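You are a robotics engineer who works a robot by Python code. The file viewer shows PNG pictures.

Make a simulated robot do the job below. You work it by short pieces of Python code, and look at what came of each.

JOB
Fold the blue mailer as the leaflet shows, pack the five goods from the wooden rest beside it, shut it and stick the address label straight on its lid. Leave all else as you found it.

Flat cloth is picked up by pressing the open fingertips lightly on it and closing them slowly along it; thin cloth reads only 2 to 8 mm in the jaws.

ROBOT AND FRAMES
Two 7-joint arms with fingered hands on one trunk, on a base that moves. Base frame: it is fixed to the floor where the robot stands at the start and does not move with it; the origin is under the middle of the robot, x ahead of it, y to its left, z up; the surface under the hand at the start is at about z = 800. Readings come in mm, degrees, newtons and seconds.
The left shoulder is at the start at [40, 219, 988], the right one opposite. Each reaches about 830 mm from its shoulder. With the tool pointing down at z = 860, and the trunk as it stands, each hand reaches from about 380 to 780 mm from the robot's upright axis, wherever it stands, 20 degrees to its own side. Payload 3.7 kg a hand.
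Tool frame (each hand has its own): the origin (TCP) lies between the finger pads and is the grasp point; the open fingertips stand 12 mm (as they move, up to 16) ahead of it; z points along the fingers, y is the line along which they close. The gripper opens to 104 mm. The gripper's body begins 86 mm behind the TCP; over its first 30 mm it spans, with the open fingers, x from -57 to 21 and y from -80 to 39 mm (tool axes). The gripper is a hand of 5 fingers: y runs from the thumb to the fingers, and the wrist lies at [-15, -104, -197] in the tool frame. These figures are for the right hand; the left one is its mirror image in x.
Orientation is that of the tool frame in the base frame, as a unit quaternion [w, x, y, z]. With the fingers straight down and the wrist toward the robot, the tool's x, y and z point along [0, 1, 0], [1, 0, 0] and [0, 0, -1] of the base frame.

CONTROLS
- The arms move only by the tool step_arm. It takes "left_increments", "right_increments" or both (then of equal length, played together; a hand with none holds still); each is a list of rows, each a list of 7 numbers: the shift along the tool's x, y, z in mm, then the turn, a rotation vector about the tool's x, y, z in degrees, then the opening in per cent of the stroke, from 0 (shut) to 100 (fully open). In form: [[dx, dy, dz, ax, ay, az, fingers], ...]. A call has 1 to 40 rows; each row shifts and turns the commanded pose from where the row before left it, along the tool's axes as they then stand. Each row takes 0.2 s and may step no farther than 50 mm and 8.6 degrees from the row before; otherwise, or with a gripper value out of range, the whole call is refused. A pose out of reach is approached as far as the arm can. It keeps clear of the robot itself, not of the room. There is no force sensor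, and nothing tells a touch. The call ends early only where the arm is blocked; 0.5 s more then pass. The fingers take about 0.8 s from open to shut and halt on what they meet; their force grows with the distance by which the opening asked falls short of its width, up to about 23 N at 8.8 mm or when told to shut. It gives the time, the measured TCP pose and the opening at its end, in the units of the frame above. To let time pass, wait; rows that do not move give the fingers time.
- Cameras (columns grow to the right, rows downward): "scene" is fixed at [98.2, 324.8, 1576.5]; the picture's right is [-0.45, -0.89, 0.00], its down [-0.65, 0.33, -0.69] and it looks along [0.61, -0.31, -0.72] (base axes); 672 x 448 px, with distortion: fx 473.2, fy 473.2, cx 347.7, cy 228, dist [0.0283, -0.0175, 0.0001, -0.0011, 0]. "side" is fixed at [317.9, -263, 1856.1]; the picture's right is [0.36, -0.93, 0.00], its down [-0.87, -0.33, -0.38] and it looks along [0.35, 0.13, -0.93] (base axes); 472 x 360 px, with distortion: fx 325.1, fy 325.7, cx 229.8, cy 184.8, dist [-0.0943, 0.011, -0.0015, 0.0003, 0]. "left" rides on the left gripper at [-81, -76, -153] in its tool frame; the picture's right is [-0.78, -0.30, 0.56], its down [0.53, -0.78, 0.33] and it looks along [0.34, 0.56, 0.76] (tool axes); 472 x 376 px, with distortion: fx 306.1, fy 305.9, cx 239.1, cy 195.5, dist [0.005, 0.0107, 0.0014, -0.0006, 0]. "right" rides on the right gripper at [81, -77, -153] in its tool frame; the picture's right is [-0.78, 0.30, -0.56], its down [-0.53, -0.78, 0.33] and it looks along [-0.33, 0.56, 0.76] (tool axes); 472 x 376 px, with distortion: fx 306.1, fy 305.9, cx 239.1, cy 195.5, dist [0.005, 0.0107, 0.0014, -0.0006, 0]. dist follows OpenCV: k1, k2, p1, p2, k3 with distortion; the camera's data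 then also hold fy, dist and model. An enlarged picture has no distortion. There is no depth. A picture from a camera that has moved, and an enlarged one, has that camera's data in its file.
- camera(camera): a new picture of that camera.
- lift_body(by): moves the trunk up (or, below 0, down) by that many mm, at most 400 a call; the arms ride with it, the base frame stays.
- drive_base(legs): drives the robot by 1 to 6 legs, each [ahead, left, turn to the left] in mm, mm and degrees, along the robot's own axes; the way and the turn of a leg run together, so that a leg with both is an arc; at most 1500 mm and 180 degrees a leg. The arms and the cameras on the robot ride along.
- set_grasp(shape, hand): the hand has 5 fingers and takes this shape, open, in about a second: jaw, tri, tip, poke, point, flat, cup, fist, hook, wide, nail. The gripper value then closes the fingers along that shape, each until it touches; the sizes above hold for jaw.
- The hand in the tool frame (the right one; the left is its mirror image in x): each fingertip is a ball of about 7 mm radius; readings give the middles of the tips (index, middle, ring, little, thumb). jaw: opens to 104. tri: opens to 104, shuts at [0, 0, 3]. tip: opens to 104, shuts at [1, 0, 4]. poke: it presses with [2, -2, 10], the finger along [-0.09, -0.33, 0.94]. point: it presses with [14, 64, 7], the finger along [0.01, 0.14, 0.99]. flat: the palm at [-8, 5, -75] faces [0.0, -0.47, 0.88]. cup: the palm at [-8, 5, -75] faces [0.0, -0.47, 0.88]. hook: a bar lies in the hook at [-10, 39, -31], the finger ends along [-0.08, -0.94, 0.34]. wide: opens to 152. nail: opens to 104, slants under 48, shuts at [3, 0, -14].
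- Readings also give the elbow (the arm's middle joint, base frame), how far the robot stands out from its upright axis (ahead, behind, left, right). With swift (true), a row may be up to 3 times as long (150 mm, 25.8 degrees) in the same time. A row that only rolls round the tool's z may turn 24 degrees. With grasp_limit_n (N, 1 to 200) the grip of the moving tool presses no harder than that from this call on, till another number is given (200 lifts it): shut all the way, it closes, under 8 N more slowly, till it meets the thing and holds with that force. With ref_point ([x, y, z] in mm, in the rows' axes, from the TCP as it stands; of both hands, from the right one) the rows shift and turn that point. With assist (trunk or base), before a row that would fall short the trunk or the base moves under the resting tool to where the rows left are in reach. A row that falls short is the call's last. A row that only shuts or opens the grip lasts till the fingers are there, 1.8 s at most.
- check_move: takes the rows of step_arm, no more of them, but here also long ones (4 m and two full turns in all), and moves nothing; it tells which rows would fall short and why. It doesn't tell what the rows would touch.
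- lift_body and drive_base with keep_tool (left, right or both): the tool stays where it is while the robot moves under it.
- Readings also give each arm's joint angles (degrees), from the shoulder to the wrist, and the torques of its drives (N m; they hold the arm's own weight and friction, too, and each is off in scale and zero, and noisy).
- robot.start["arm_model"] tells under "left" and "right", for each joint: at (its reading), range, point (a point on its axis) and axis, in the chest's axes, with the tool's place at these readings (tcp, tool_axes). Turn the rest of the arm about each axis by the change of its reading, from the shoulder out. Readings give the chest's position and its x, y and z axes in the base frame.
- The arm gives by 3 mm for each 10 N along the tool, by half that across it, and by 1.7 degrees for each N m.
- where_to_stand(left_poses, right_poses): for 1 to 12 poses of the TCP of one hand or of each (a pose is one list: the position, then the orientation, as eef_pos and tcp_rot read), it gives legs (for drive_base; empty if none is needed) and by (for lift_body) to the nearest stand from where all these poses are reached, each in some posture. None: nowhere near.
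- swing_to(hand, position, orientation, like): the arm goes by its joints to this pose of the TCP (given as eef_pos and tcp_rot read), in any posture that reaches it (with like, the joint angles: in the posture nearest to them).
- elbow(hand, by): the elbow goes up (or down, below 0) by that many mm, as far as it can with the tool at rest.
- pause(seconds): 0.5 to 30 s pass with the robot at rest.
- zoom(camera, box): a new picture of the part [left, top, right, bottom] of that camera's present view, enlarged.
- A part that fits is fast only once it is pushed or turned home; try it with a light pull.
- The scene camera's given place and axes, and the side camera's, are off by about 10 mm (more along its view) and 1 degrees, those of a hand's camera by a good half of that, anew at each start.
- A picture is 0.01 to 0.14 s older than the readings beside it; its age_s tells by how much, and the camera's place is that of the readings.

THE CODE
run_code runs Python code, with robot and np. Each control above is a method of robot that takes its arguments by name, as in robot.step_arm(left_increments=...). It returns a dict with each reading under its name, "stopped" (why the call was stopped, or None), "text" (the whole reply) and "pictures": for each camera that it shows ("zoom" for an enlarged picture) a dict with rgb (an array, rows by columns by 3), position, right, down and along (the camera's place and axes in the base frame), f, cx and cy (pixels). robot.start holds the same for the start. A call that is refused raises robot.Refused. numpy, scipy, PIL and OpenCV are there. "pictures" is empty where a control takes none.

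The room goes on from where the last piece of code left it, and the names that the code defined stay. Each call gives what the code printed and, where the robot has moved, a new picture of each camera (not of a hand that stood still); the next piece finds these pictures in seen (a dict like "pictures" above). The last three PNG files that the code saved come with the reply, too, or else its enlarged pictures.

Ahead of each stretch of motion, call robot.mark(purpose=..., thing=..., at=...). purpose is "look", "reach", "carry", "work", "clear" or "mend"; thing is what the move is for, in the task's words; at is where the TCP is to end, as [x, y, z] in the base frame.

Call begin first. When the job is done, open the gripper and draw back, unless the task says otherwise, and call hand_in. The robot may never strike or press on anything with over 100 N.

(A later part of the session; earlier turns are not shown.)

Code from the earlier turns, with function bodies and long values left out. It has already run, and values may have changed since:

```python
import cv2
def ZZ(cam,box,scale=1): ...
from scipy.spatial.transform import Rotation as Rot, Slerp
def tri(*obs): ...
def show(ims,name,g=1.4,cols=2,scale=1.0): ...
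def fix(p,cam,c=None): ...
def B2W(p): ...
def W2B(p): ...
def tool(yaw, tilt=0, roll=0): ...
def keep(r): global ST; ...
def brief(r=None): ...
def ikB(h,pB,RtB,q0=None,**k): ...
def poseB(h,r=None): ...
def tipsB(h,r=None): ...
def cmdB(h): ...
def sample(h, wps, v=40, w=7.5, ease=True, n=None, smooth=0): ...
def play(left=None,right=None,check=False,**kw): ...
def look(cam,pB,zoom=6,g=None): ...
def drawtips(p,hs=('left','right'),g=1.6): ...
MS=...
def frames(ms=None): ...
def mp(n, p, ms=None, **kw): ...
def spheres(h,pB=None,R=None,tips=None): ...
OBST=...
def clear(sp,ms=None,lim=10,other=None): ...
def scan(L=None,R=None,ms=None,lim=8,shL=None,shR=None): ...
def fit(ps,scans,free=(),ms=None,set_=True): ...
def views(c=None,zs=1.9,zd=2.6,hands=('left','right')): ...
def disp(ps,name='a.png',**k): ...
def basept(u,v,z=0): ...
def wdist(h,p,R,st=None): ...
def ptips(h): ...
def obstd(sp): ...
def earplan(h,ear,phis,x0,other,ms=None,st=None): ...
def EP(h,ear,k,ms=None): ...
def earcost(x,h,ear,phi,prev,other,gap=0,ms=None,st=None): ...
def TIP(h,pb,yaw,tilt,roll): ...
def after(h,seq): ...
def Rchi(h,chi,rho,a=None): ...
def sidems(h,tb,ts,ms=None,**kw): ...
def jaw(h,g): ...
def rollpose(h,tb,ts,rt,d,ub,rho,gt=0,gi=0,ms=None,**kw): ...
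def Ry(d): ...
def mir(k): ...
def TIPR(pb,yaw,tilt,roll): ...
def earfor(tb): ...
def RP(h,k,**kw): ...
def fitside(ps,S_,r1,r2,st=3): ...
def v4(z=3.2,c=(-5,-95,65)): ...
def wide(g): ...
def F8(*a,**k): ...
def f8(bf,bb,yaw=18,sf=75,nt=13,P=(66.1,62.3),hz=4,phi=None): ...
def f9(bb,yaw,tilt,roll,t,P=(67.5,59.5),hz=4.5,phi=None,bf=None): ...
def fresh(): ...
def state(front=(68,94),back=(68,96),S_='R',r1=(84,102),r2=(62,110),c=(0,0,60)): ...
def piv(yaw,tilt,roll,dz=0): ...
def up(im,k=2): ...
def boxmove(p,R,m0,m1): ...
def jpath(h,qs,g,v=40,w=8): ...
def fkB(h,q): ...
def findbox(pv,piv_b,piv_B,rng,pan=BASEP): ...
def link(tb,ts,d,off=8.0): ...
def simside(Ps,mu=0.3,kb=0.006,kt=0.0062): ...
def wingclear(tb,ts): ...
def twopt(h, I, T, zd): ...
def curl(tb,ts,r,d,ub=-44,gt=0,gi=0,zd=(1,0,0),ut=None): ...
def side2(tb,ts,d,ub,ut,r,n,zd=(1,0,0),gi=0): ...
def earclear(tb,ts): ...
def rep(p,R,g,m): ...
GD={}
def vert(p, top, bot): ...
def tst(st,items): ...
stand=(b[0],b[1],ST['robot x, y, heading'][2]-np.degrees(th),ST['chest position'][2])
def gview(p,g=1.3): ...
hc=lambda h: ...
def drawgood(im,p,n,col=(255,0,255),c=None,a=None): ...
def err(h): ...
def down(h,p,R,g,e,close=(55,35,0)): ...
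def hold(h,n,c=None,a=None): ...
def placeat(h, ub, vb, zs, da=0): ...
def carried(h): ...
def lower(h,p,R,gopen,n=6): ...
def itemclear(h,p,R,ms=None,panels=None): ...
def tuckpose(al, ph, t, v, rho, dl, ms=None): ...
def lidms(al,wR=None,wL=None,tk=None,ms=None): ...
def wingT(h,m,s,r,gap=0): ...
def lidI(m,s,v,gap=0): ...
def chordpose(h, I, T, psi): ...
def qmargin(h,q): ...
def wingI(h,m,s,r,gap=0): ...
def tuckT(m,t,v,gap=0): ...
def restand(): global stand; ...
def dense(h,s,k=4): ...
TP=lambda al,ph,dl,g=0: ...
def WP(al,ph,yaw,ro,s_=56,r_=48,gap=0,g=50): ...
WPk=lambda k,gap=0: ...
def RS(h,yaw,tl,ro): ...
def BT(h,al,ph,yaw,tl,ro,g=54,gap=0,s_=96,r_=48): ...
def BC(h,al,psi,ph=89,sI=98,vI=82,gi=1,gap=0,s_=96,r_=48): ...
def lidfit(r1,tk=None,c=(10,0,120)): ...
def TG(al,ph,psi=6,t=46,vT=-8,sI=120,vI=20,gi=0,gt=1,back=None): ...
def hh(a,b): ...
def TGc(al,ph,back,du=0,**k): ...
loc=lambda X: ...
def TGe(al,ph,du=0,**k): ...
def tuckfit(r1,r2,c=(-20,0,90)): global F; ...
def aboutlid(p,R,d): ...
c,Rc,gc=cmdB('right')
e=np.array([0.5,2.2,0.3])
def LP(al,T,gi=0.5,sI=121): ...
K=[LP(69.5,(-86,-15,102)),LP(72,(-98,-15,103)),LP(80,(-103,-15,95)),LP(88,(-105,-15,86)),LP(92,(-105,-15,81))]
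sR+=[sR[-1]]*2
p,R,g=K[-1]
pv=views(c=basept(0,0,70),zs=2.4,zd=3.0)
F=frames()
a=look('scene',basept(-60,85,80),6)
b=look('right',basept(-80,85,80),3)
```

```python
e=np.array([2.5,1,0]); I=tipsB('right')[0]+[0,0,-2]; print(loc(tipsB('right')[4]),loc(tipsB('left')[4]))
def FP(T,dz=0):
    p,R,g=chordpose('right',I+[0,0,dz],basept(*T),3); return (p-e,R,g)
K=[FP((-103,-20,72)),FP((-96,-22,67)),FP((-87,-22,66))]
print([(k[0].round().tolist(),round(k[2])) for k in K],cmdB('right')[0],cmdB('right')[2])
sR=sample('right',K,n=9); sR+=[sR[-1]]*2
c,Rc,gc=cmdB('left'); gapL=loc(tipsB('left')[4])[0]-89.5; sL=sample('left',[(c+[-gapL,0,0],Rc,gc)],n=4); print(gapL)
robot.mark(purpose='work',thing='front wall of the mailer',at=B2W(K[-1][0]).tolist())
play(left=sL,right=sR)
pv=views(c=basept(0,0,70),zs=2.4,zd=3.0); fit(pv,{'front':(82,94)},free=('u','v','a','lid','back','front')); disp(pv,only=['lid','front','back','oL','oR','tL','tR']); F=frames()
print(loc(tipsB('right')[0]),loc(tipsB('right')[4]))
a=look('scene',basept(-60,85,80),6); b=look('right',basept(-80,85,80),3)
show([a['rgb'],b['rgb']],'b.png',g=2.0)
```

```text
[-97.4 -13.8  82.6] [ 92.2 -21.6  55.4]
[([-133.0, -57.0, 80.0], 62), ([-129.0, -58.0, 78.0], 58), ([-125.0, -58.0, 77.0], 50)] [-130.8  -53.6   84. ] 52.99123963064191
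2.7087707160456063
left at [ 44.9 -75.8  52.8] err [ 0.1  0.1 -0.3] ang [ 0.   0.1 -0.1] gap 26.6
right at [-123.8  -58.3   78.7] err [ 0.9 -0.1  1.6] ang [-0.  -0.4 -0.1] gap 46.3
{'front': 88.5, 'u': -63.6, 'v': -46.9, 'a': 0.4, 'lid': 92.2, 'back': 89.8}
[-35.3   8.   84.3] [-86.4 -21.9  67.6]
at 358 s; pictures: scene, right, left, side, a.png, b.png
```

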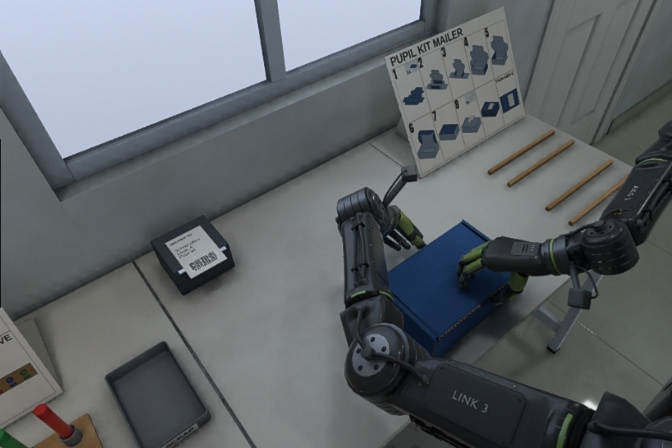

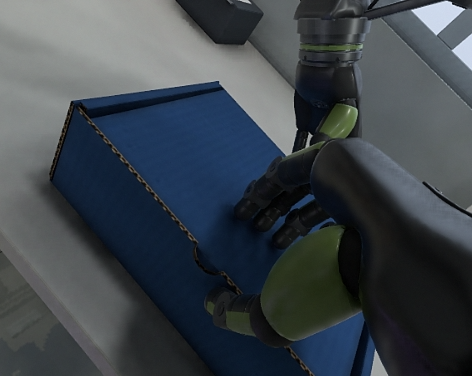

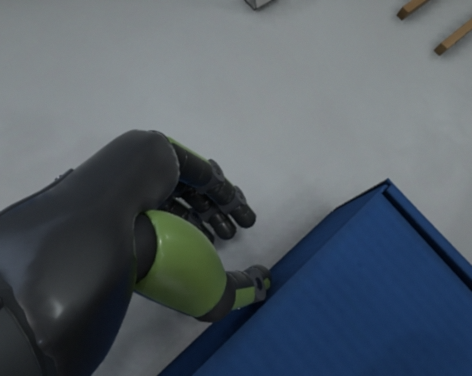

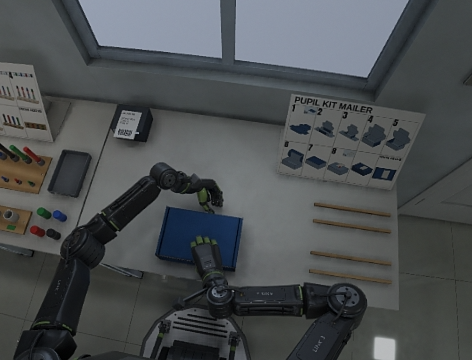

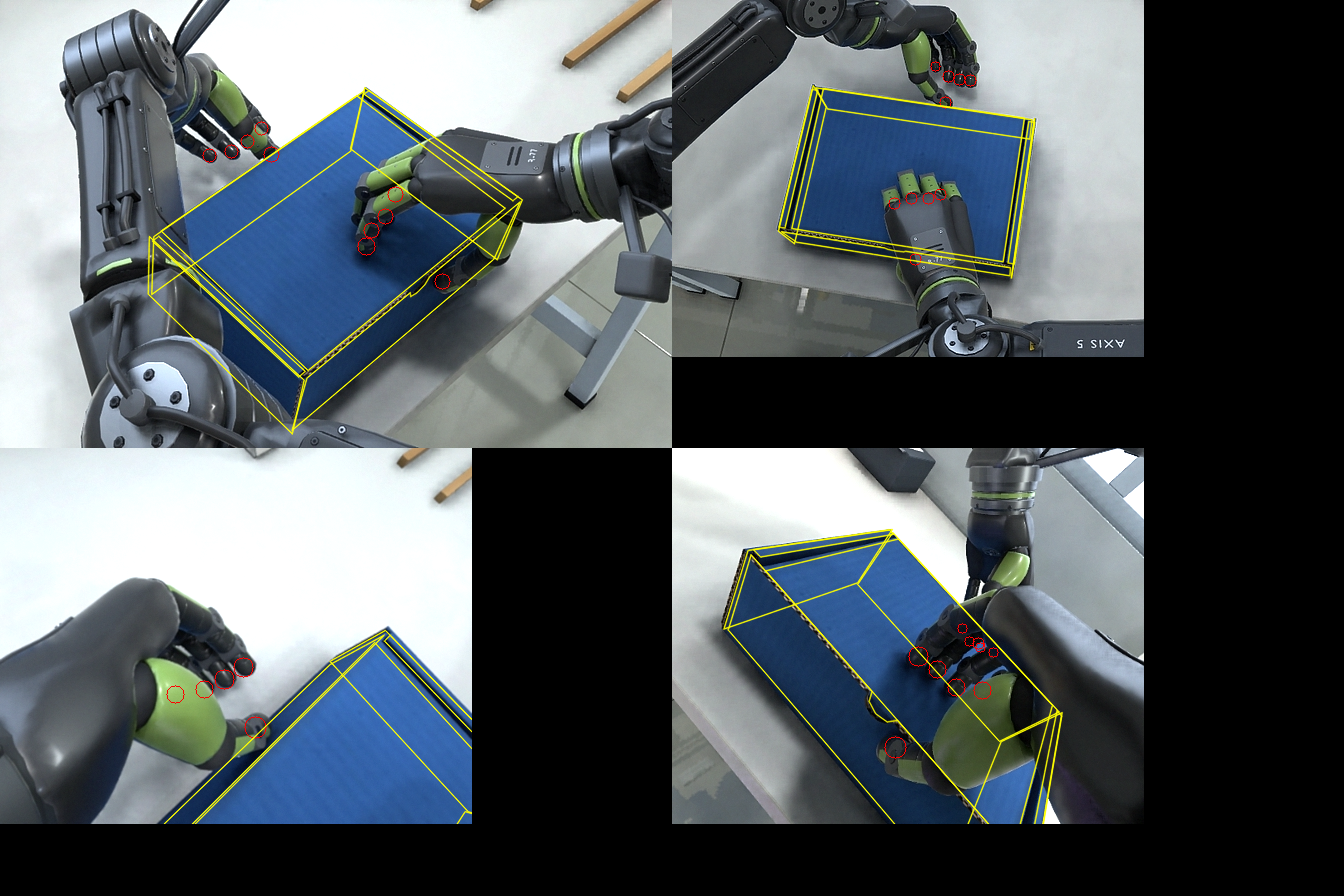

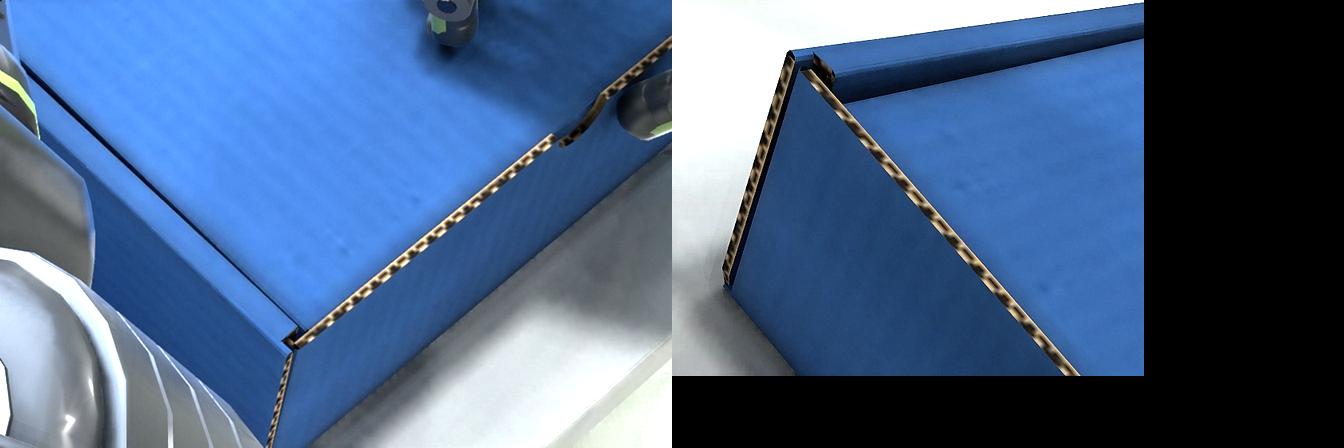

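```python
c,Rc,gc=cmdB('right'); sR=sample('right',[(c+[-5,0,1],Rc,58),(c+[-8,-4,18],Rc,62),((-128,-95,128),tool(30,22)@Ry(6),60),((-112,-175,150),tool(40,18)@Ry(8),50)],v=26,smooth=1)
c,Rc,gc=cmdB('left'); sL=sample('left',[(c+[8,1,2],Rc,25),(c+[18,25,40],Rc,28),((70,40,128),RS('left',22,-2,30),35),((75,150,140),RS('left',20,12,16),40)],n=len(sR)+2,smooth=1)
MS.update(tuck=90,wL=88,wR=88)
scan(dense('left',sL,2)[4:],dense('right',sR,2)[4:],MS,lim=10,shL='jaw',shR='jaw'); print(len(sR))
robot.mark(purpose='clear',thing='mailer',at=B2W(sR[-1][0]).tolist())
play(left=sL,right=sR); brief()
pv=views(c=basept(0,0,70),zs=2.6,zd=3.4); fit(pv,{'lid':(70,95,['lid'])},free=('u','v','a','lid','back','front')); disp(pv,only=['lid','front','back','oL','oR','tL','tR'])
LB=(295,290,72)
PL=[look('scene',LB,5),look('side',LB,6),look('left',LB,2.5),look('right',LB,5)]
show([p['rgb'] for p in PL],'b.png',g=1.6)
```

```text
14 rows {}
7
left at [ 73.  150.3 139.1] err [-2.   0.3 -0.9] ang [-0.1  0.1 -0.2] gap 40.5
right at [-110.4 -175.4  147.8] err [ 1.6 -0.4 -2.2] ang [-0.1 -0.2  0.1] gap 52.1
left B [ 73.  150.3 139.1] gap 40.5 jaw q [54.0, 52.0, -54.0, 94.0, 71.0, -46.0, 18.0] tq [13.99, 3.51, 5.18, 1.54, 0.28, 0.6, 0.16]
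right B [-110.4 -175.4  147.8] gap 52.1 jaw q [92.0, 70.0, -112.0, 134.0, 40.0, -26.0, 52.0] tq [10.26, -1.72, 5.95, 2.7, -0.44, 0.35, 0.07]
t 361.0 base [63.0, -181.6, 11.4] chest [67.7, -182.6, 1181.8]
{'lid': 91.8, 'u': -63.6, 'v': -46.9, 'a': 0.2, 'back': 90.0, 'front': 88.5}
at 361 s; pictures: scene, right, left, side, a.png, b.png
```

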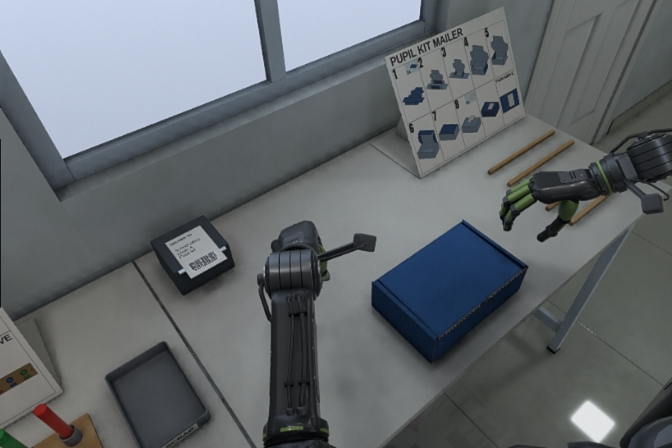

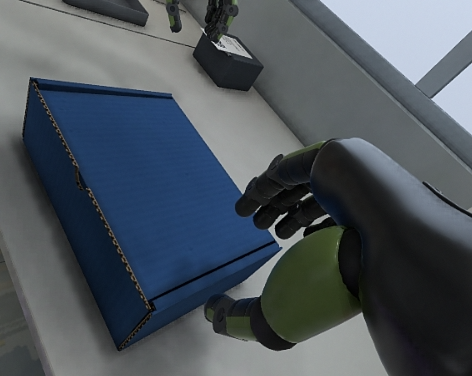

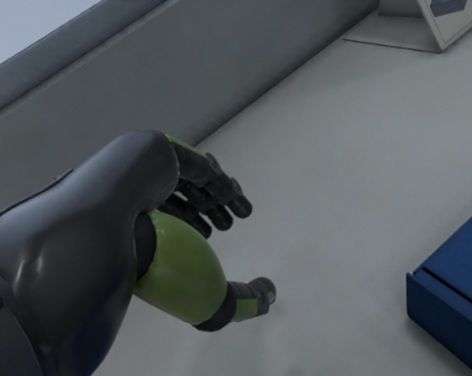

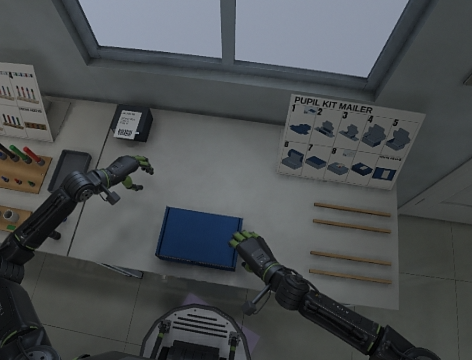

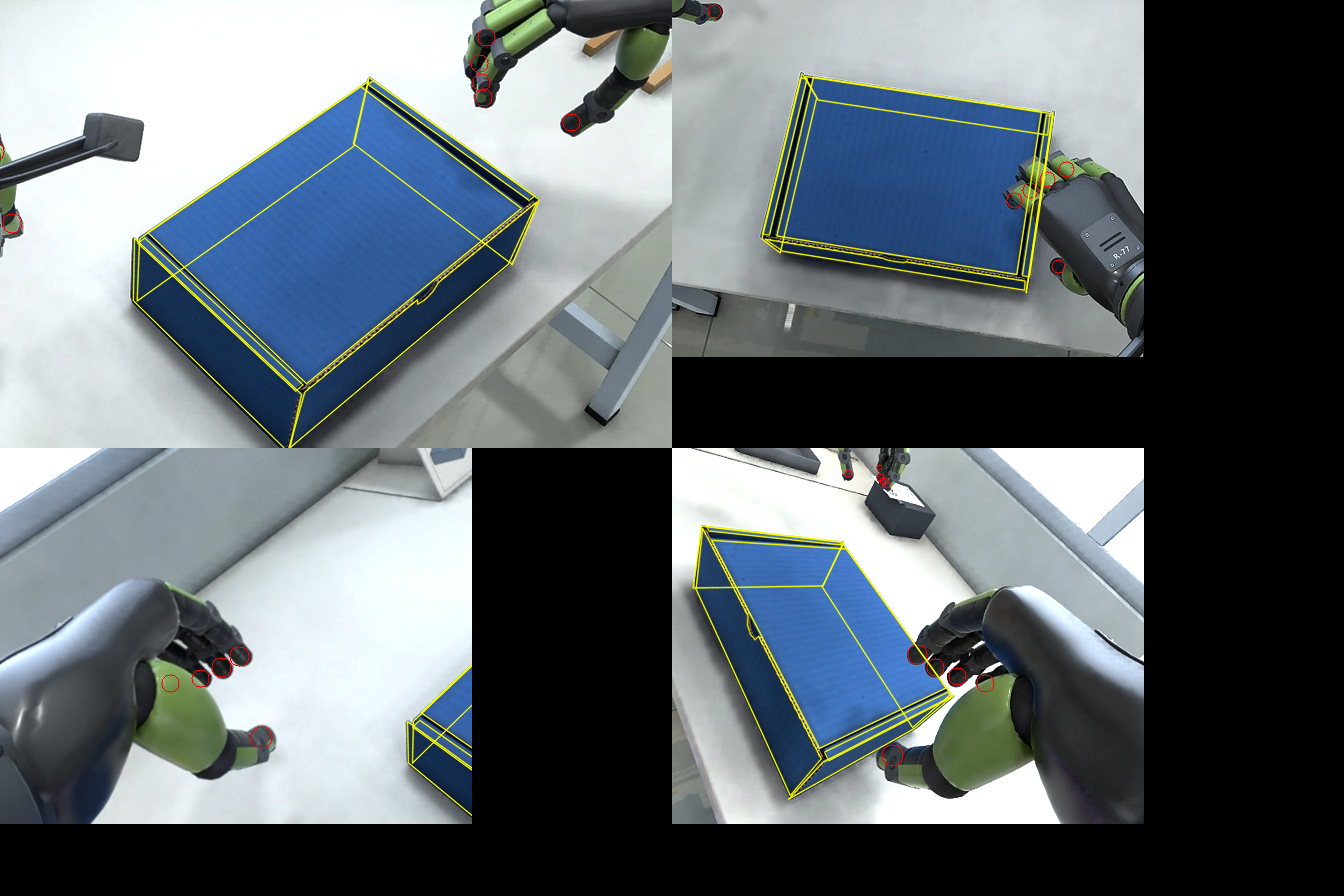

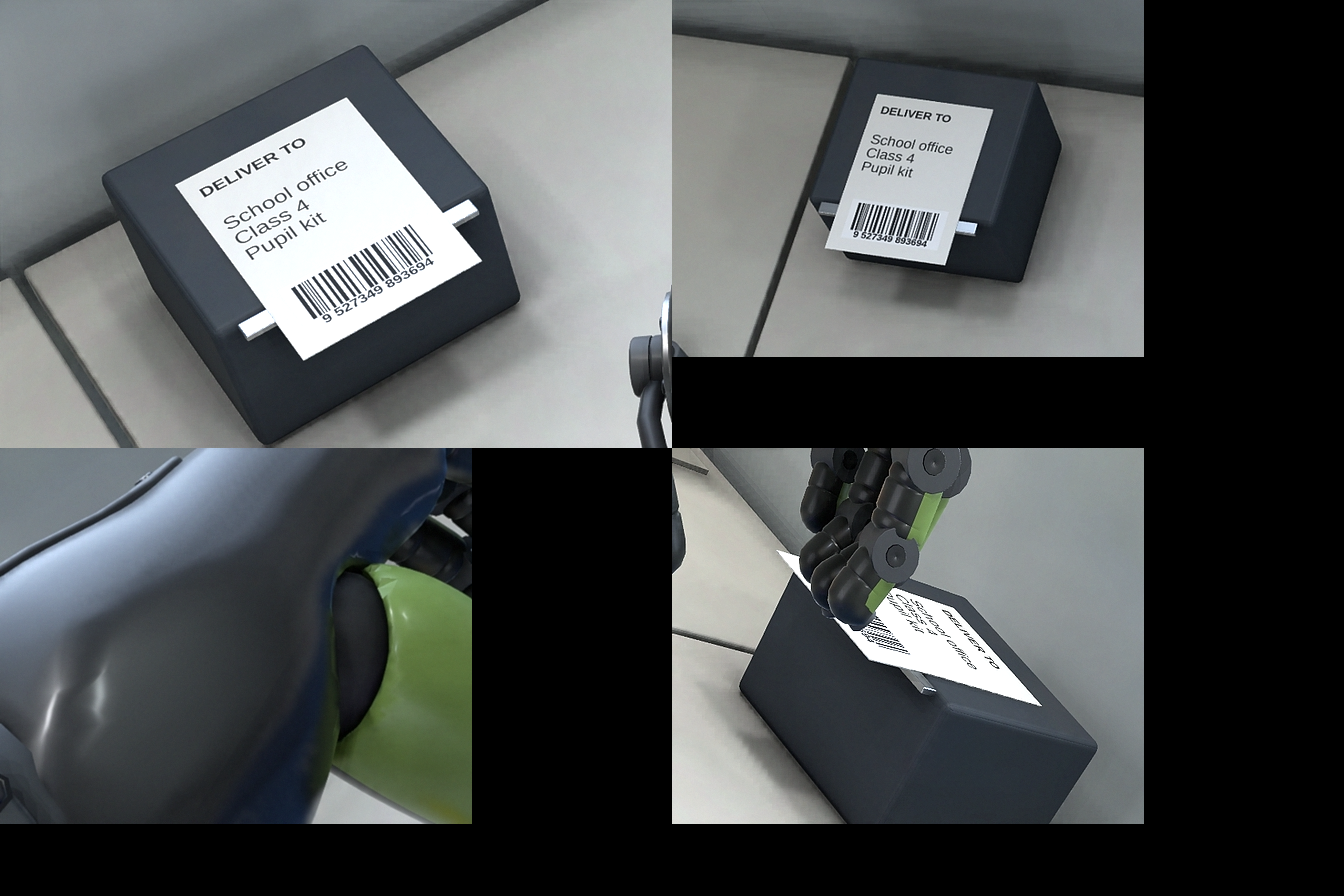

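```python
obs={'FL':[(176,184),(205,95),None],'FR':[(348,98),(321,109),(369,257)],'NR':[(481,261),(275,265),(197,213)],'NL':[(303,360),(153,249),(105,103)],
'barR':[(479,211),(304,232),(257,245)],'barL':[(245,335),(148,212),None],'topNR':[(491,191),(320,226),(265,252)],'topFR':[(363,44),(366,81),(424,297)],'botNR':[(521,301),(350,281),None],'topFL':[(102,174),(184,57),None],'botNL':[(264,444),(173,259),(68,240)]}
LC={}
for k,(a,b,c) in obs.items():
    X,res=tri((PL[0],a),(PL[1],b)); LC[k]=W2B(X); s_=f'{k} {W2B(X)} {res}'
    if c: X,res=tri((PL[0],a),(PL[1],b),(PL[3],c)); s_+=f' | {W2B(X)} {res}'
    print(s_)
print(np.linalg.norm(LC['FL']-LC['NL']),np.linalg.norm(LC['FR']-LC['NR']),np.linalg.norm(LC['FL']-LC['FR']),np.linalg.norm(LC['NL']-LC['NR']))
# label position in the leaflet's view from above
z=fix(ZZ('side',[366,160,402,188]),'side'); show([z['rgb']],'a.png',g=1.5,cols=1,scale=2)
```

```text
FL [353.8 330.   73.6] [0.5 0.5]
FR [354.9 254.4  72.8] [0.4 0.4] | [354.3 254.4  73.6] [0.5 0.5 0.2]
NR [242.9 254.1  69.8] [0.2 0.2] | [242.  254.   71.2] [0.4 0.7 0.4]
NL [241.1 330.2  71.6] [0.4 0.4] | [241.3 330.   71.9] [0.4 0.6 0.6]
barR [267.3 242.2  70. ] [0.7 0.7] | [267.4 241.8  70.8] [1.2 0.4 1.2]
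barL [266.8 341.7  70.7] [0.7 0.7]
topNR [272.8 233.4  70.7] [0.5 0.5] | [270.5 234.2  72.4] [0.4 2.2 2.6]
topFR [383.1 233.5  69.1] [0.1 0.1] | [380.9 233.8  71.4] [0.4 1.4 1.1]
botNR [276.4 233.5  -3. ] [0.5 0.5]
topFL [379.1 351.   73.6] [0.2 0.2]
botNL [272.9 351.1   1.3] [0.7 0.7] | [274.9 351.   -0.9] [0.6 1.6 1.2]
112.74586033485195 112.02146926802004 75.60340161118197 76.16661474858454
at 361 s; pictures: a.png
```

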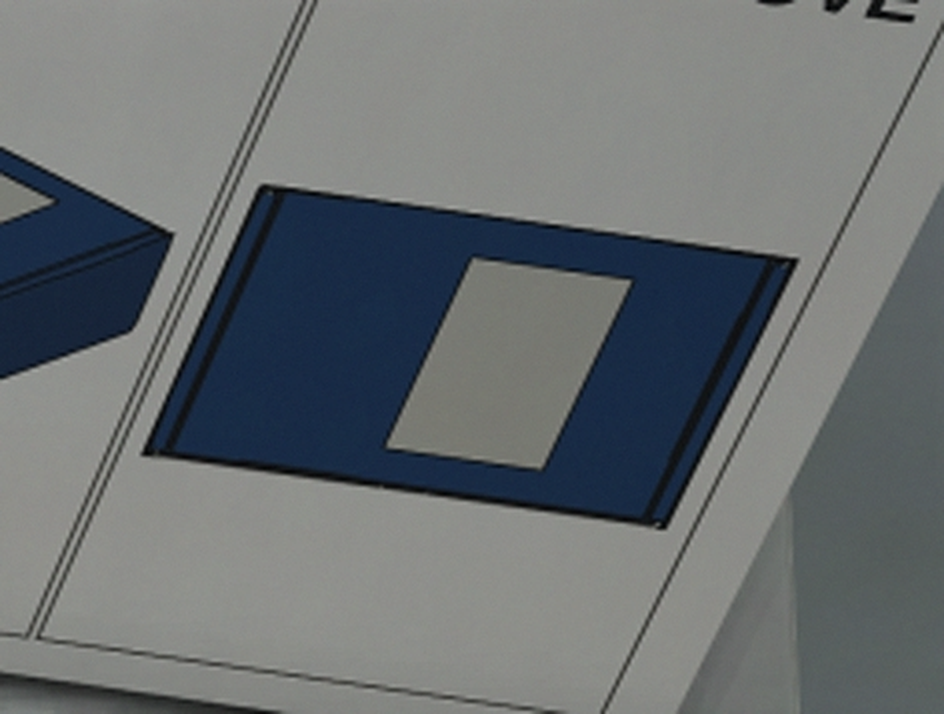

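```python
Hm=cv2.getPerspectiveTransform(np.float32([(260,184),(798,259),(666,529),(142,455)]),np.float32([(80,123.6),(80,-123.6),(-80,-123.6),(-80,123.6)]))
Q=cv2.perspectiveTransform(np.float32([[(471,257),(634,280),(543,470),(385,448)]]),Hm)[0]; print(Q,Q.mean(0))
OBST['disp']=((272,383),(233,351),(0,72)); OBST['bar']=((266,273),(242,342),(67,72)); OBST.pop('label',None)
print(stand)
qL=np.array(ST['left_joint angles'])
for yaw in(0,-12):
  for pitch in(28,35):
    R=tool(yaw,90-pitch); p=np.array([254,286,72.])-R@[0,0,3]
    q=qL
    for t in np.linspace(0,1,8)[1:]:
        Ri=Slerp([0,1],Rot.from_matrix([cmdB('left')[1],R]))(t).as_matrix(); q,e=ikB('left',cmdB('left')[0]*(1-t)+p*t,Ri,q)
    print('pick',yaw,pitch,round(wdist('left',p,R)),q.round(),round(e,1),clear(spheres('left',p,R,jaw('left',25)),MS,25))
    R2=tool(0,70)@tool(0,90).T@tool(yaw,90); p2=basept(-45,-26,113)
    for t in np.linspace(0,1,8)[1:]:
        Ri=Slerp([0,1],Rot.from_matrix([R,R2]))(t).as_matrix(); q,e=ikB('left',p*(1-t)+p2*t+[0,0,60*np.sin(np.pi*t)],Ri,q)
    print('   place',round(wdist('left',p2,R2)),q.round(),round(e,1),clear(spheres('left',p2,R2,jaw('left',0)),MS,25))
R=tool(0,57); p=np.array([254,286,72.])-R@[0,0,3]
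s1=sample('left',[((150,260,110),tool(-10,42)@Ry(-6),30),(p,R,25)],v=30)
with after('left',s1): s2=sample('left',[(p+[-30,0,70],R,0),((50,120,170),tool(0,62),0),(basept(-45,-26,113),tool(0,70),0)],v=35)
print(len(s1),len(s2)); play(left=s1+s2,check=True)
```

```text
[[ 56.3  17.8]
 [ 56.2 -57.4]
 [-56.4 -57. ]
 [-56.5  17.2]] [ -0.1 -19.9]
(np.float64(-508.49033978961563), np.float64(-45.747952546920295), np.float64(-0.16342238585789026), 1178.5)
pick 0 28 597 [ 42.  19. -20.  34.  17.  25.  12.] 0.0 {'table:wrist': 17.6, 'disp:i3': 11.3, 'bar:i3': 9.7}
   place 399 [-28. -16. -32. 106.  25.  30. -56.] 0.0 {'front:t1': 19.3, 'front:t2': 11.9, 'front:t3': 17.1, 'lid:t2': 15.8, 'lid:t3': 17.8, 'tuck:t2': 16.9, 'tuck:t3': 19.6}
pick 0 35 585 [ 41.  21. -20.  43.  15.  12.  14.] 0.0 {'disp:i3': 9.2, 'bar:i3': 8.2}
   place 399 [-29. -17. -31. 106.  22.  30. -53.] 0.0 {'front:t1': 19.3, 'front:t2': 11.9, 'front:t3': 17.1, 'lid:t2': 15.8, 'lid:t3': 17.8, 'tuck:t2': 16.9, 'tuck:t3': 19.6}
pick -12 28 615 [ 58.  20. -75.   8.  45.  46.  33.] 1.5 {'table:wrist': 17.6, 'disp:m3': 10.5, 'bar:m3': 9.6}
   place 382 [ -1.  16. -61. 110.  80.  53. -80.] 0.0 {'front:t1': 19.6, 'front:t2': 12.0, 'front:t3': 17.1, 'lid:t2': 15.9, 'lid:t3': 17.9, 'tuck:t2': 17.0, 'tuck:t3': 19.7}
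pick -12 35 603 [ 58.  31. -80.  28.  54.  32.  26.] 0.0 {'disp:m3': 8.7, 'bar:m3': 8.2}
   place 382 [ 14.  22. -77. 110.  91.  69. -81.] 0.0 {'front:t1': 19.6, 'front:t2': 12.0, 'front:t3': 17.1, 'lid:t2': 15.9, 'lid:t3': 17.9, 'tuck:t2': 17.0, 'tuck:t3': 19.7}
10 18
every row is in reach
left fingertips at the last pose, as now bent (base frame): [[474.0, -132.0, 940.0], [470.0, -115.0, 940.0], [463.0, -101.0, 941.0], [450.0, -87.0, 947.0], [452.0, -130.0, 886.0]]
at 361 s; pictures: scene, side
```

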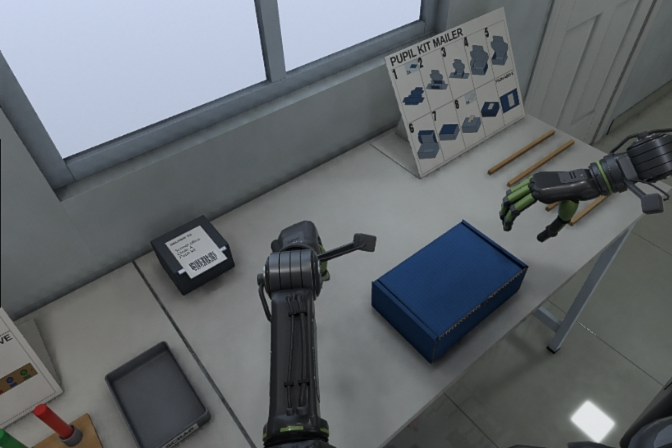

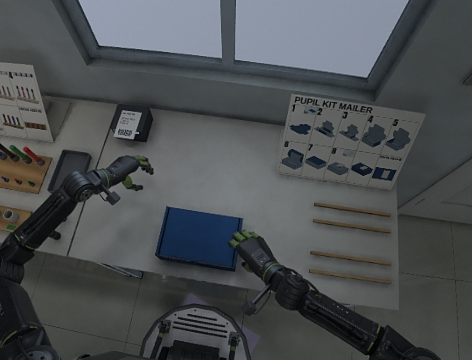

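```python
RK=tool(0,59); t0=jaw('left',0); mid=(t0[0]+t0[1])/2
pK=np.array([253.5,288,71.6-8.0])-RK@t0[4]; print(pK, (t0@RK.T+pK).round(1))
sL=sample('left',[((150,250,115),tool(-10,42)@Ry(-6),34),(pK+[-52,0,8],RK,32),(pK+[-26,0,1],RK,30)],v=28,smooth=1)
scan(dense('left',sL+[(pK,RK,28)],2),None,MS,lim=20,shL='jaw'); play(left=sL+[(pK,RK,28)],check=True)
robot.mark(purpose='reach',thing='address label',at=B2W(pK).tolist())
play(left=sL); brief(); print(tipsB('left'))
GD['lab']=dict(c=np.array([298.2,292.1,72.4]),L=112.4,W=75.6,a=0.0)
def lview(p,g=1.4):
    im=np.ascontiguousarray(drawtips(p,g=g,hs=('left','right'))); return drawgood(im,p,'lab')
show([lview(look('left',(262,290,72),1.8)),lview(look('right',(262,290,72),6)),lview(look('scene',LB,4)),lview(look('side',LB,6))],'a.png',g=1)
```

```text
[255. 288.  72.] [[262.1 282.   75.9]
 [262.1 299.   75.9]
 [259.2 315.   78.9]
 [249.9 330.   86.8]
 [253.5 288.   63.6]]
22 rows {'L disp:i3': (9.8, 21), 'L bar:i3': (9.7, 21)}
every row is in reach
left fingertips at the last pose, as now bent (base frame): [[763.0, 295.0, 896.0], [759.0, 312.0, 896.0], [753.0, 327.0, 898.0], [740.0, 341.0, 906.0], [732.0, 295.0, 848.0]]
left at [228.6 287.2  71.7] err [-0.4 -0.8 -1.3] ang [ 0.1  0.2 -0.4] gap 30.9
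left B [228.6 287.2  71.7] gap 30.9 jaw q [34.0, 20.0, -13.0, 50.0, 8.0, 14.0, 16.0] tq [14.07, 3.92, 0.8, 5.64, 0.34, 0.69, 0.12]
right B [-110.3 -175.7  147.8] gap 52.1 jaw q [92.0, 70.0, -112.0, 135.0, 40.0, -26.0, 52.0] tq [9.9, -1.57, 5.15, 2.63, -0.26, 0.44, 0.08]
t 363.5 base [63.0, -181.6, 11.5] chest [68.1, -182.8, 1181.5]
[[244.6 281.5  88.5]
 [244.5 298.4  89.7]
 [241.1 314.   92.4]
 [232.1 329.9  99. ]
 [219.1 287.5  49.5]]
at 363 s; pictures: scene, left, side, a.png
```

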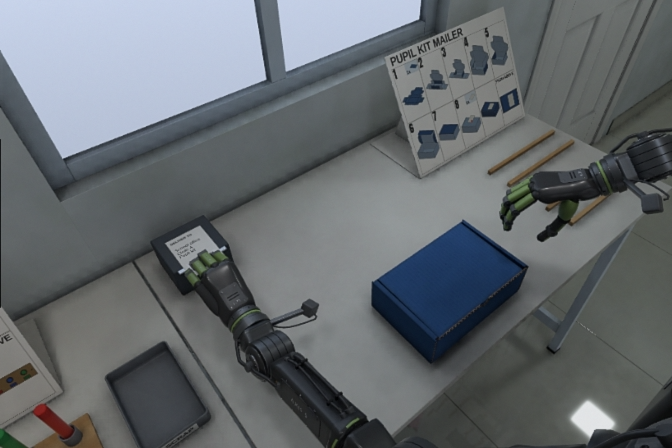

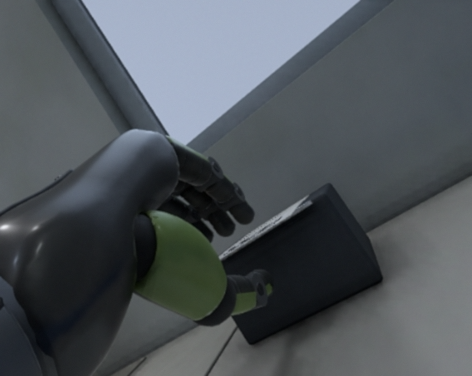

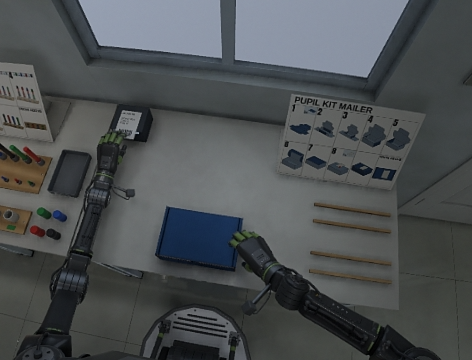

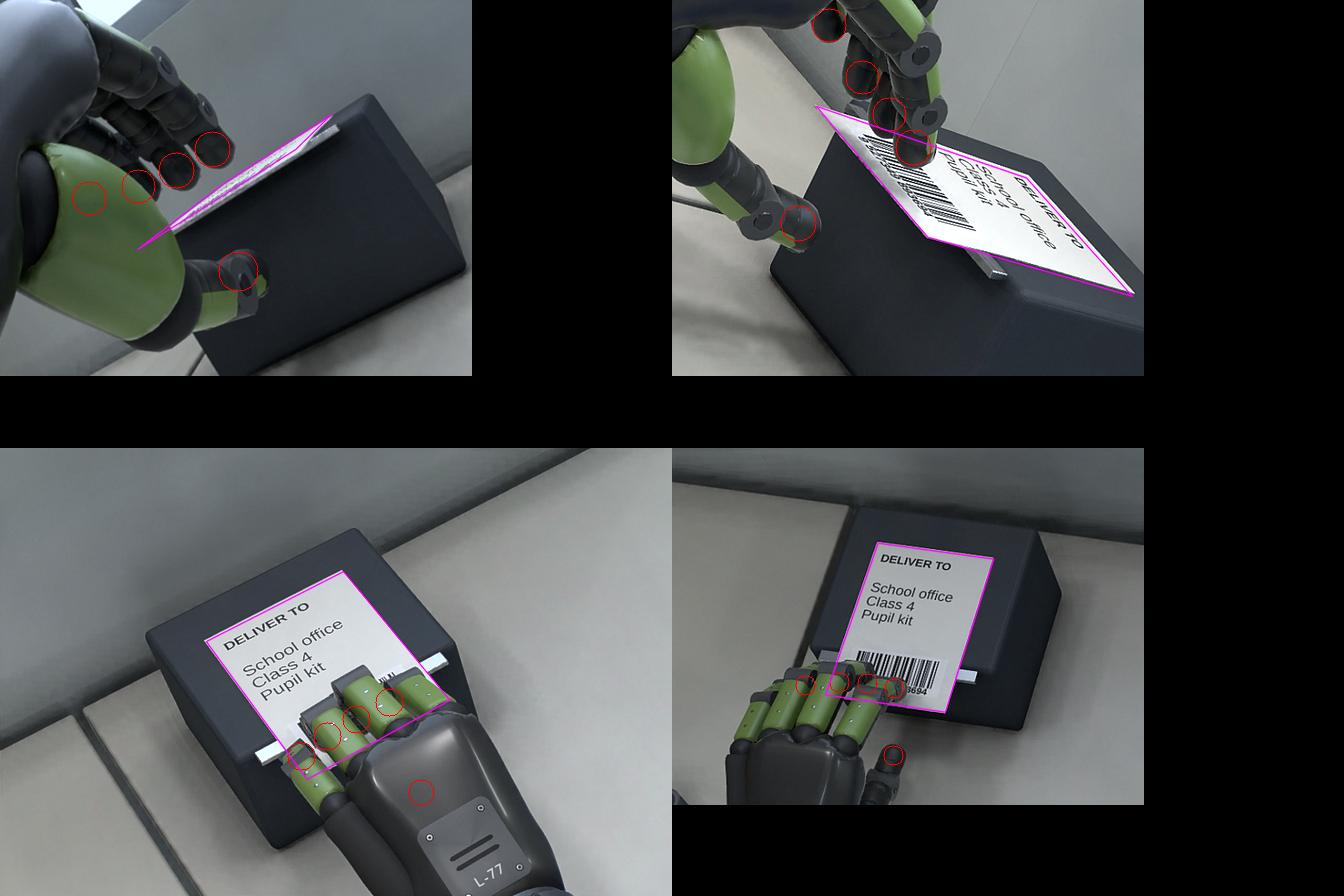

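```python
e=err('left'); pK2=pK+[-0.5,0,2.5]-e*[1,1,1]
sL=sample('left',[(pK2,RK,24)],n=4)+[(pK2,RK,16),(pK2,RK,8),(pK2,RK,0),(pK2,RK,0)]
play(left=sL); print(tipsB('left'))
show([lview(look('left',(262,290,72),2.2)),lview(look('right',(275,290,72),6)),lview(look('scene',LB,4)),lview(look('side',LB,6))],'a.png',g=1)
```

```text
left at [254.9 287.1  77.8] err [-0.1 -1.8  2. ] ang [ 0.  -0.4 -0.3] gap 7.7
[[262.8 281.4  84.6]
 [262.5 298.2  86.5]
 [259.7 314.   86.6]
 [249.8 329.6  92.8]
 [254.8 286.2  78.1]]
at 367 s; pictures: scene, left, side, a.png
```

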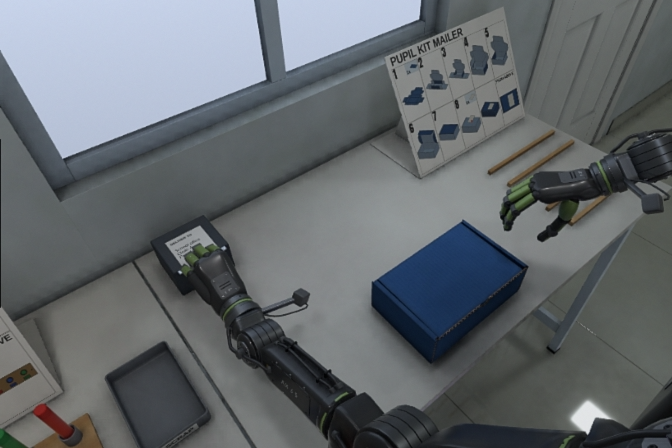

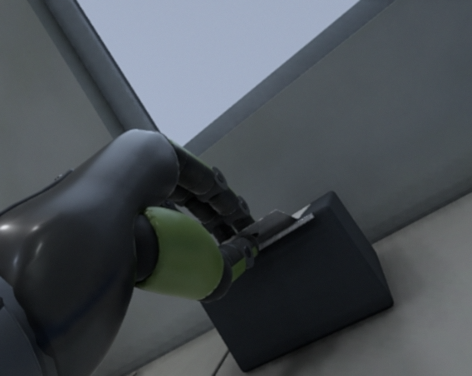

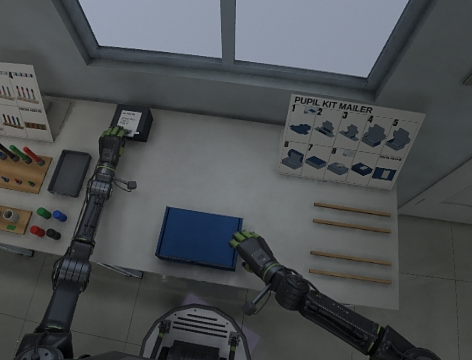

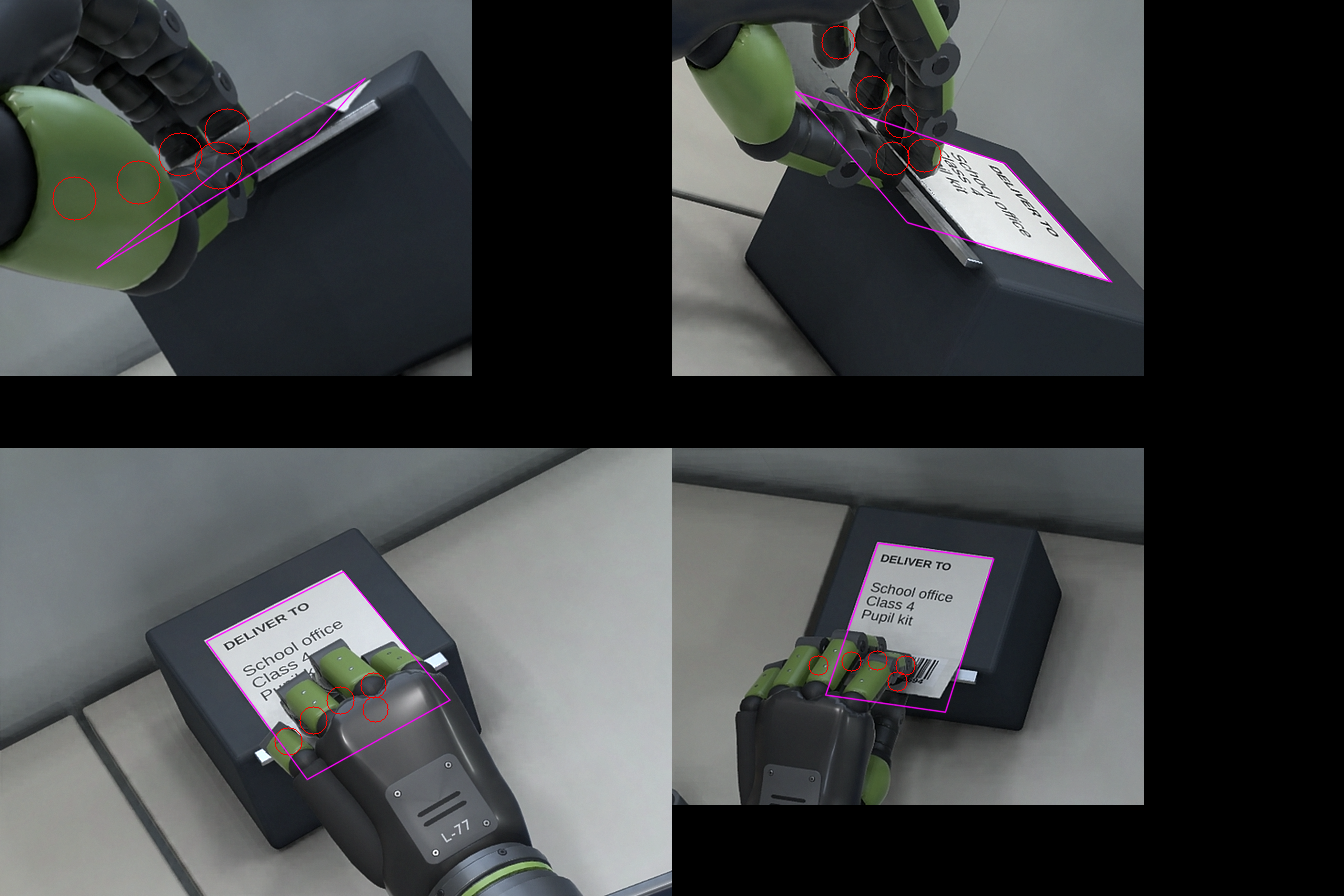

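```python
a=look('left',(258,270,82),4); b=look('right',(258,285,82),12); c=look('side',(262,280,82),12); d=look('scene',(262,280,82),8)
show([p['rgb'] for p in(a,b,c,d)],'a.png',g=2.0); print(ST['left_fingertips'],ST['left_finger_gap'])
```

```text
[[-5.6, 9.9, 3.3], [11.2, 11.3, 2.1], [26.9, 9.9, -0.5], [42.5, 10.2, -12.2], [-0.9, 0.2, -0.3]] 7.7
at 367 s; pictures: a.png
```

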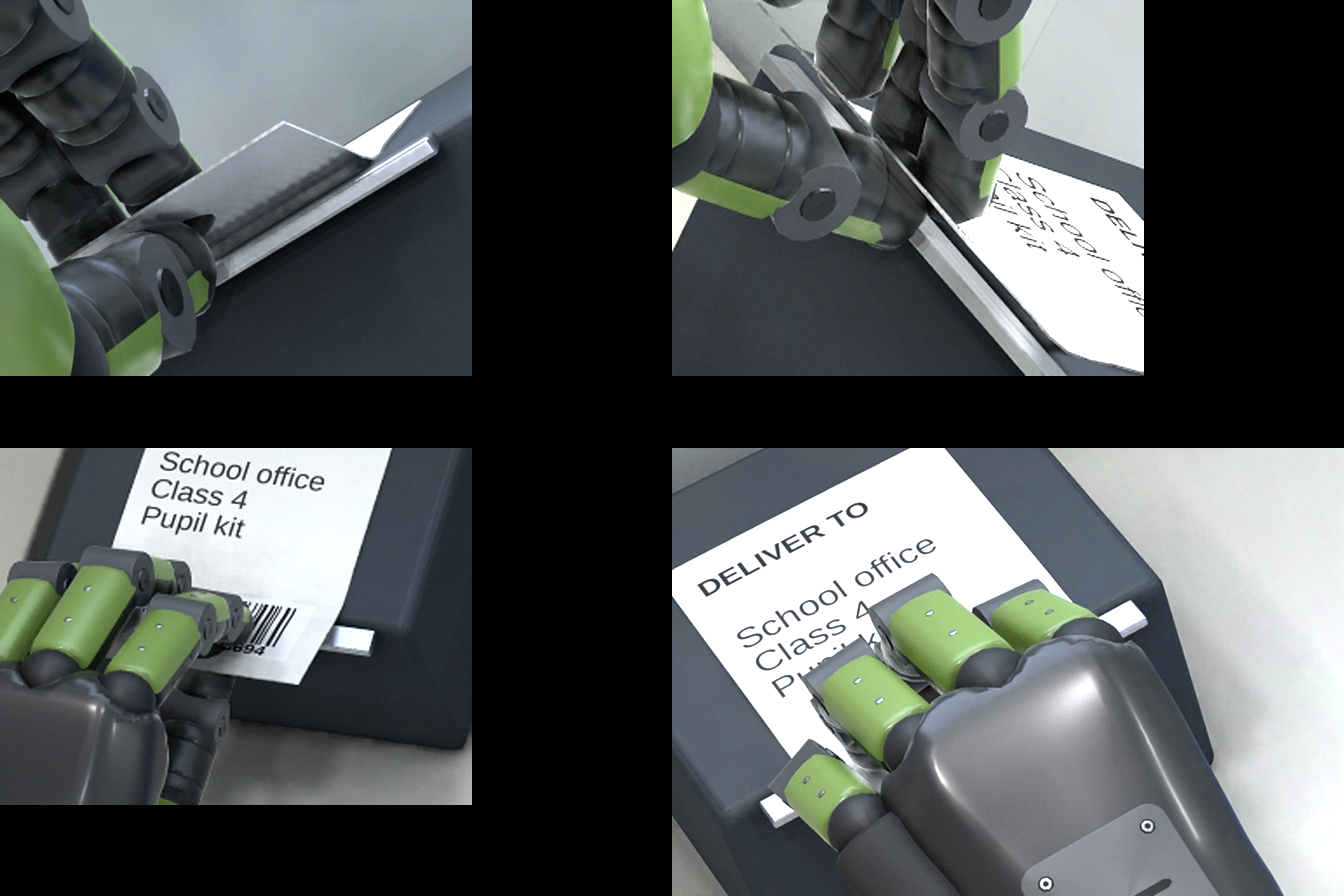

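```python
c=cmdB('left')[0]
sL=sample('left',[(c+[5,0,14],RK,0),(c+[12,0,32],RK,0),(c+[22,0,58],RK,0),(c+[22,0,88],RK,0)],n=10,smooth=1)
play(left=sL,check=True)
robot.mark(purpose='carry',thing='address label',at=B2W(basept(-42,-23,115)).tolist())
play(left=sL); print(ST['left_fingertips'])
cp=tipsB('left')[0]+[35,5,-25]
PL=[look('left',cp,1.5),look('right',cp,5),look('scene',cp,4),look('side',cp,6)]
show([p['rgb'] for p in PL],'a.png',g=1.6)
```

```text
every row is in reach
left fingertips at the last pose, as now bent (base frame): [[774.0, 298.0, 973.0], [771.0, 315.0, 974.0], [765.0, 331.0, 975.0], [752.0, 343.0, 981.0], [766.0, 302.0, 966.0]]
left at [276.8 286.9 163.6] err [-0.2 -2.  -0.2] ang [-0.1  0.  -0.3] gap 6.0
[[-7.0, 9.2, 3.1], [11.0, 8.7, 2.9], [27.4, 8.5, -1.4], [42.8, 6.7, -13.2], [-0.6, 0.3, -0.7]]
at 370 s; pictures: scene, left, side, a.png
```

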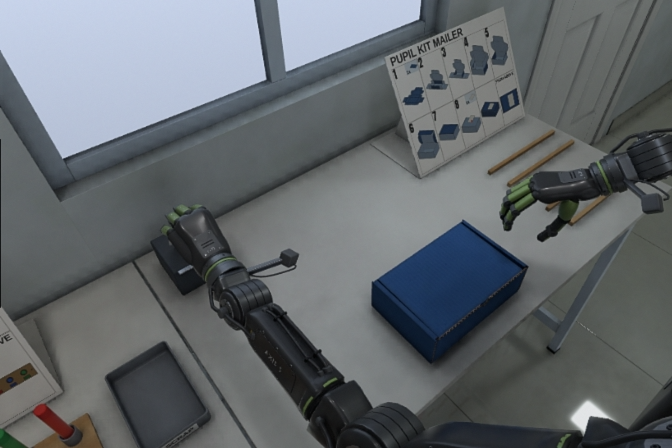

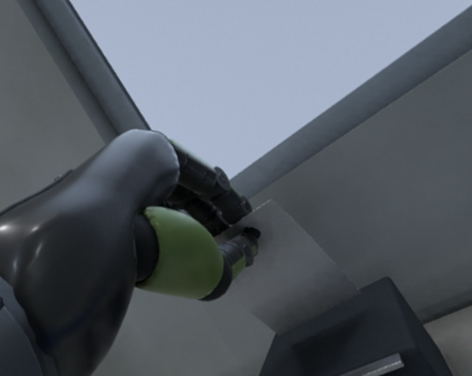

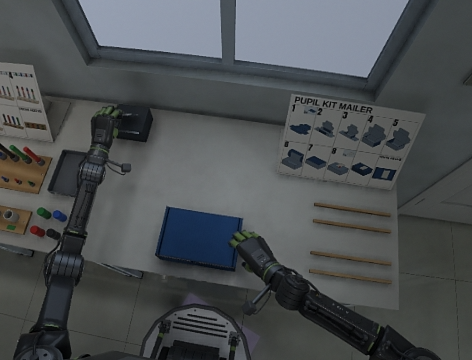

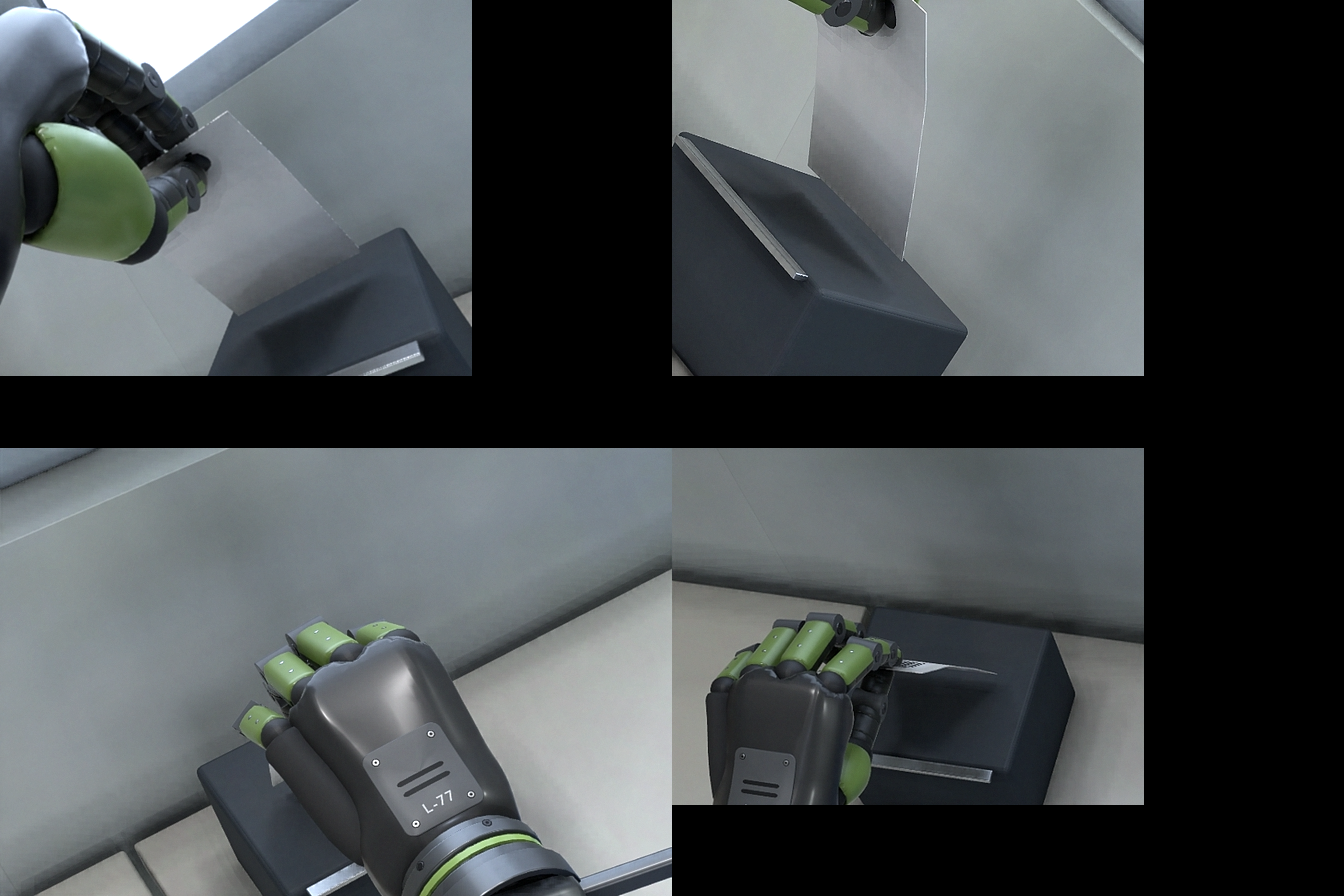

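```python
p,R=poseB('left'); LQ={}
for k,o in {'NR':[(0,(227,111)),(1,(255,13))],'FR':[(0,(358,250)),(1,(231,261)),(3,(325,225))],'FL':[(0,(240,315)),(1,(136,165))],'midR':[(0,(283,163)),(1,(254,100))]}.items():
    X,res=tri(*[(PL[i],uv) for i,uv in o]); LQ[k]=W2B(X); print(k,LQ[k],res,'tool',R.T@(LQ[k]-p))
d=LQ['FR']-LQ['NR']; print(np.linalg.norm(d),np.degrees(np.arctan2(-d[2],d[0])),d, LQ['FL']-LQ['FR'])
d=LQ['midR']-LQ['NR']; print(np.linalg.norm(d),np.degrees(np.arctan2(-d[2],d[0])))
a=look('right',(LQ['NR']+LQ['FR'])/2,4); b=look('left',LQ['NR']+[0,20,-10],3.5); show([a['rgb'],b['rgb']],'a.png',g=1.8,scale=1.4)
```

```text
NR [267.6 252.4 177.9] [0.5 0.5] tool [-34.6   7.5 -15. ]
FR [334.6 252.8  85.3] [0.5 0.5 0.2] tool [-33.6 -37.3  90. ]
FL [324.8 321.9  85.2] [0.1 0.1] tool [ 35.4 -42.5  81.3]
midR [289.9 250.4 148.9] [1.8 1.8] tool [-36.4  -5.8  19. ]
114.22075686251343 54.10944030250989 [ 67.    0.5 -92.5] [-9.7 69.1 -0.1]
36.63384354363895 52.41347479116568
at 370 s; pictures: a.png
```

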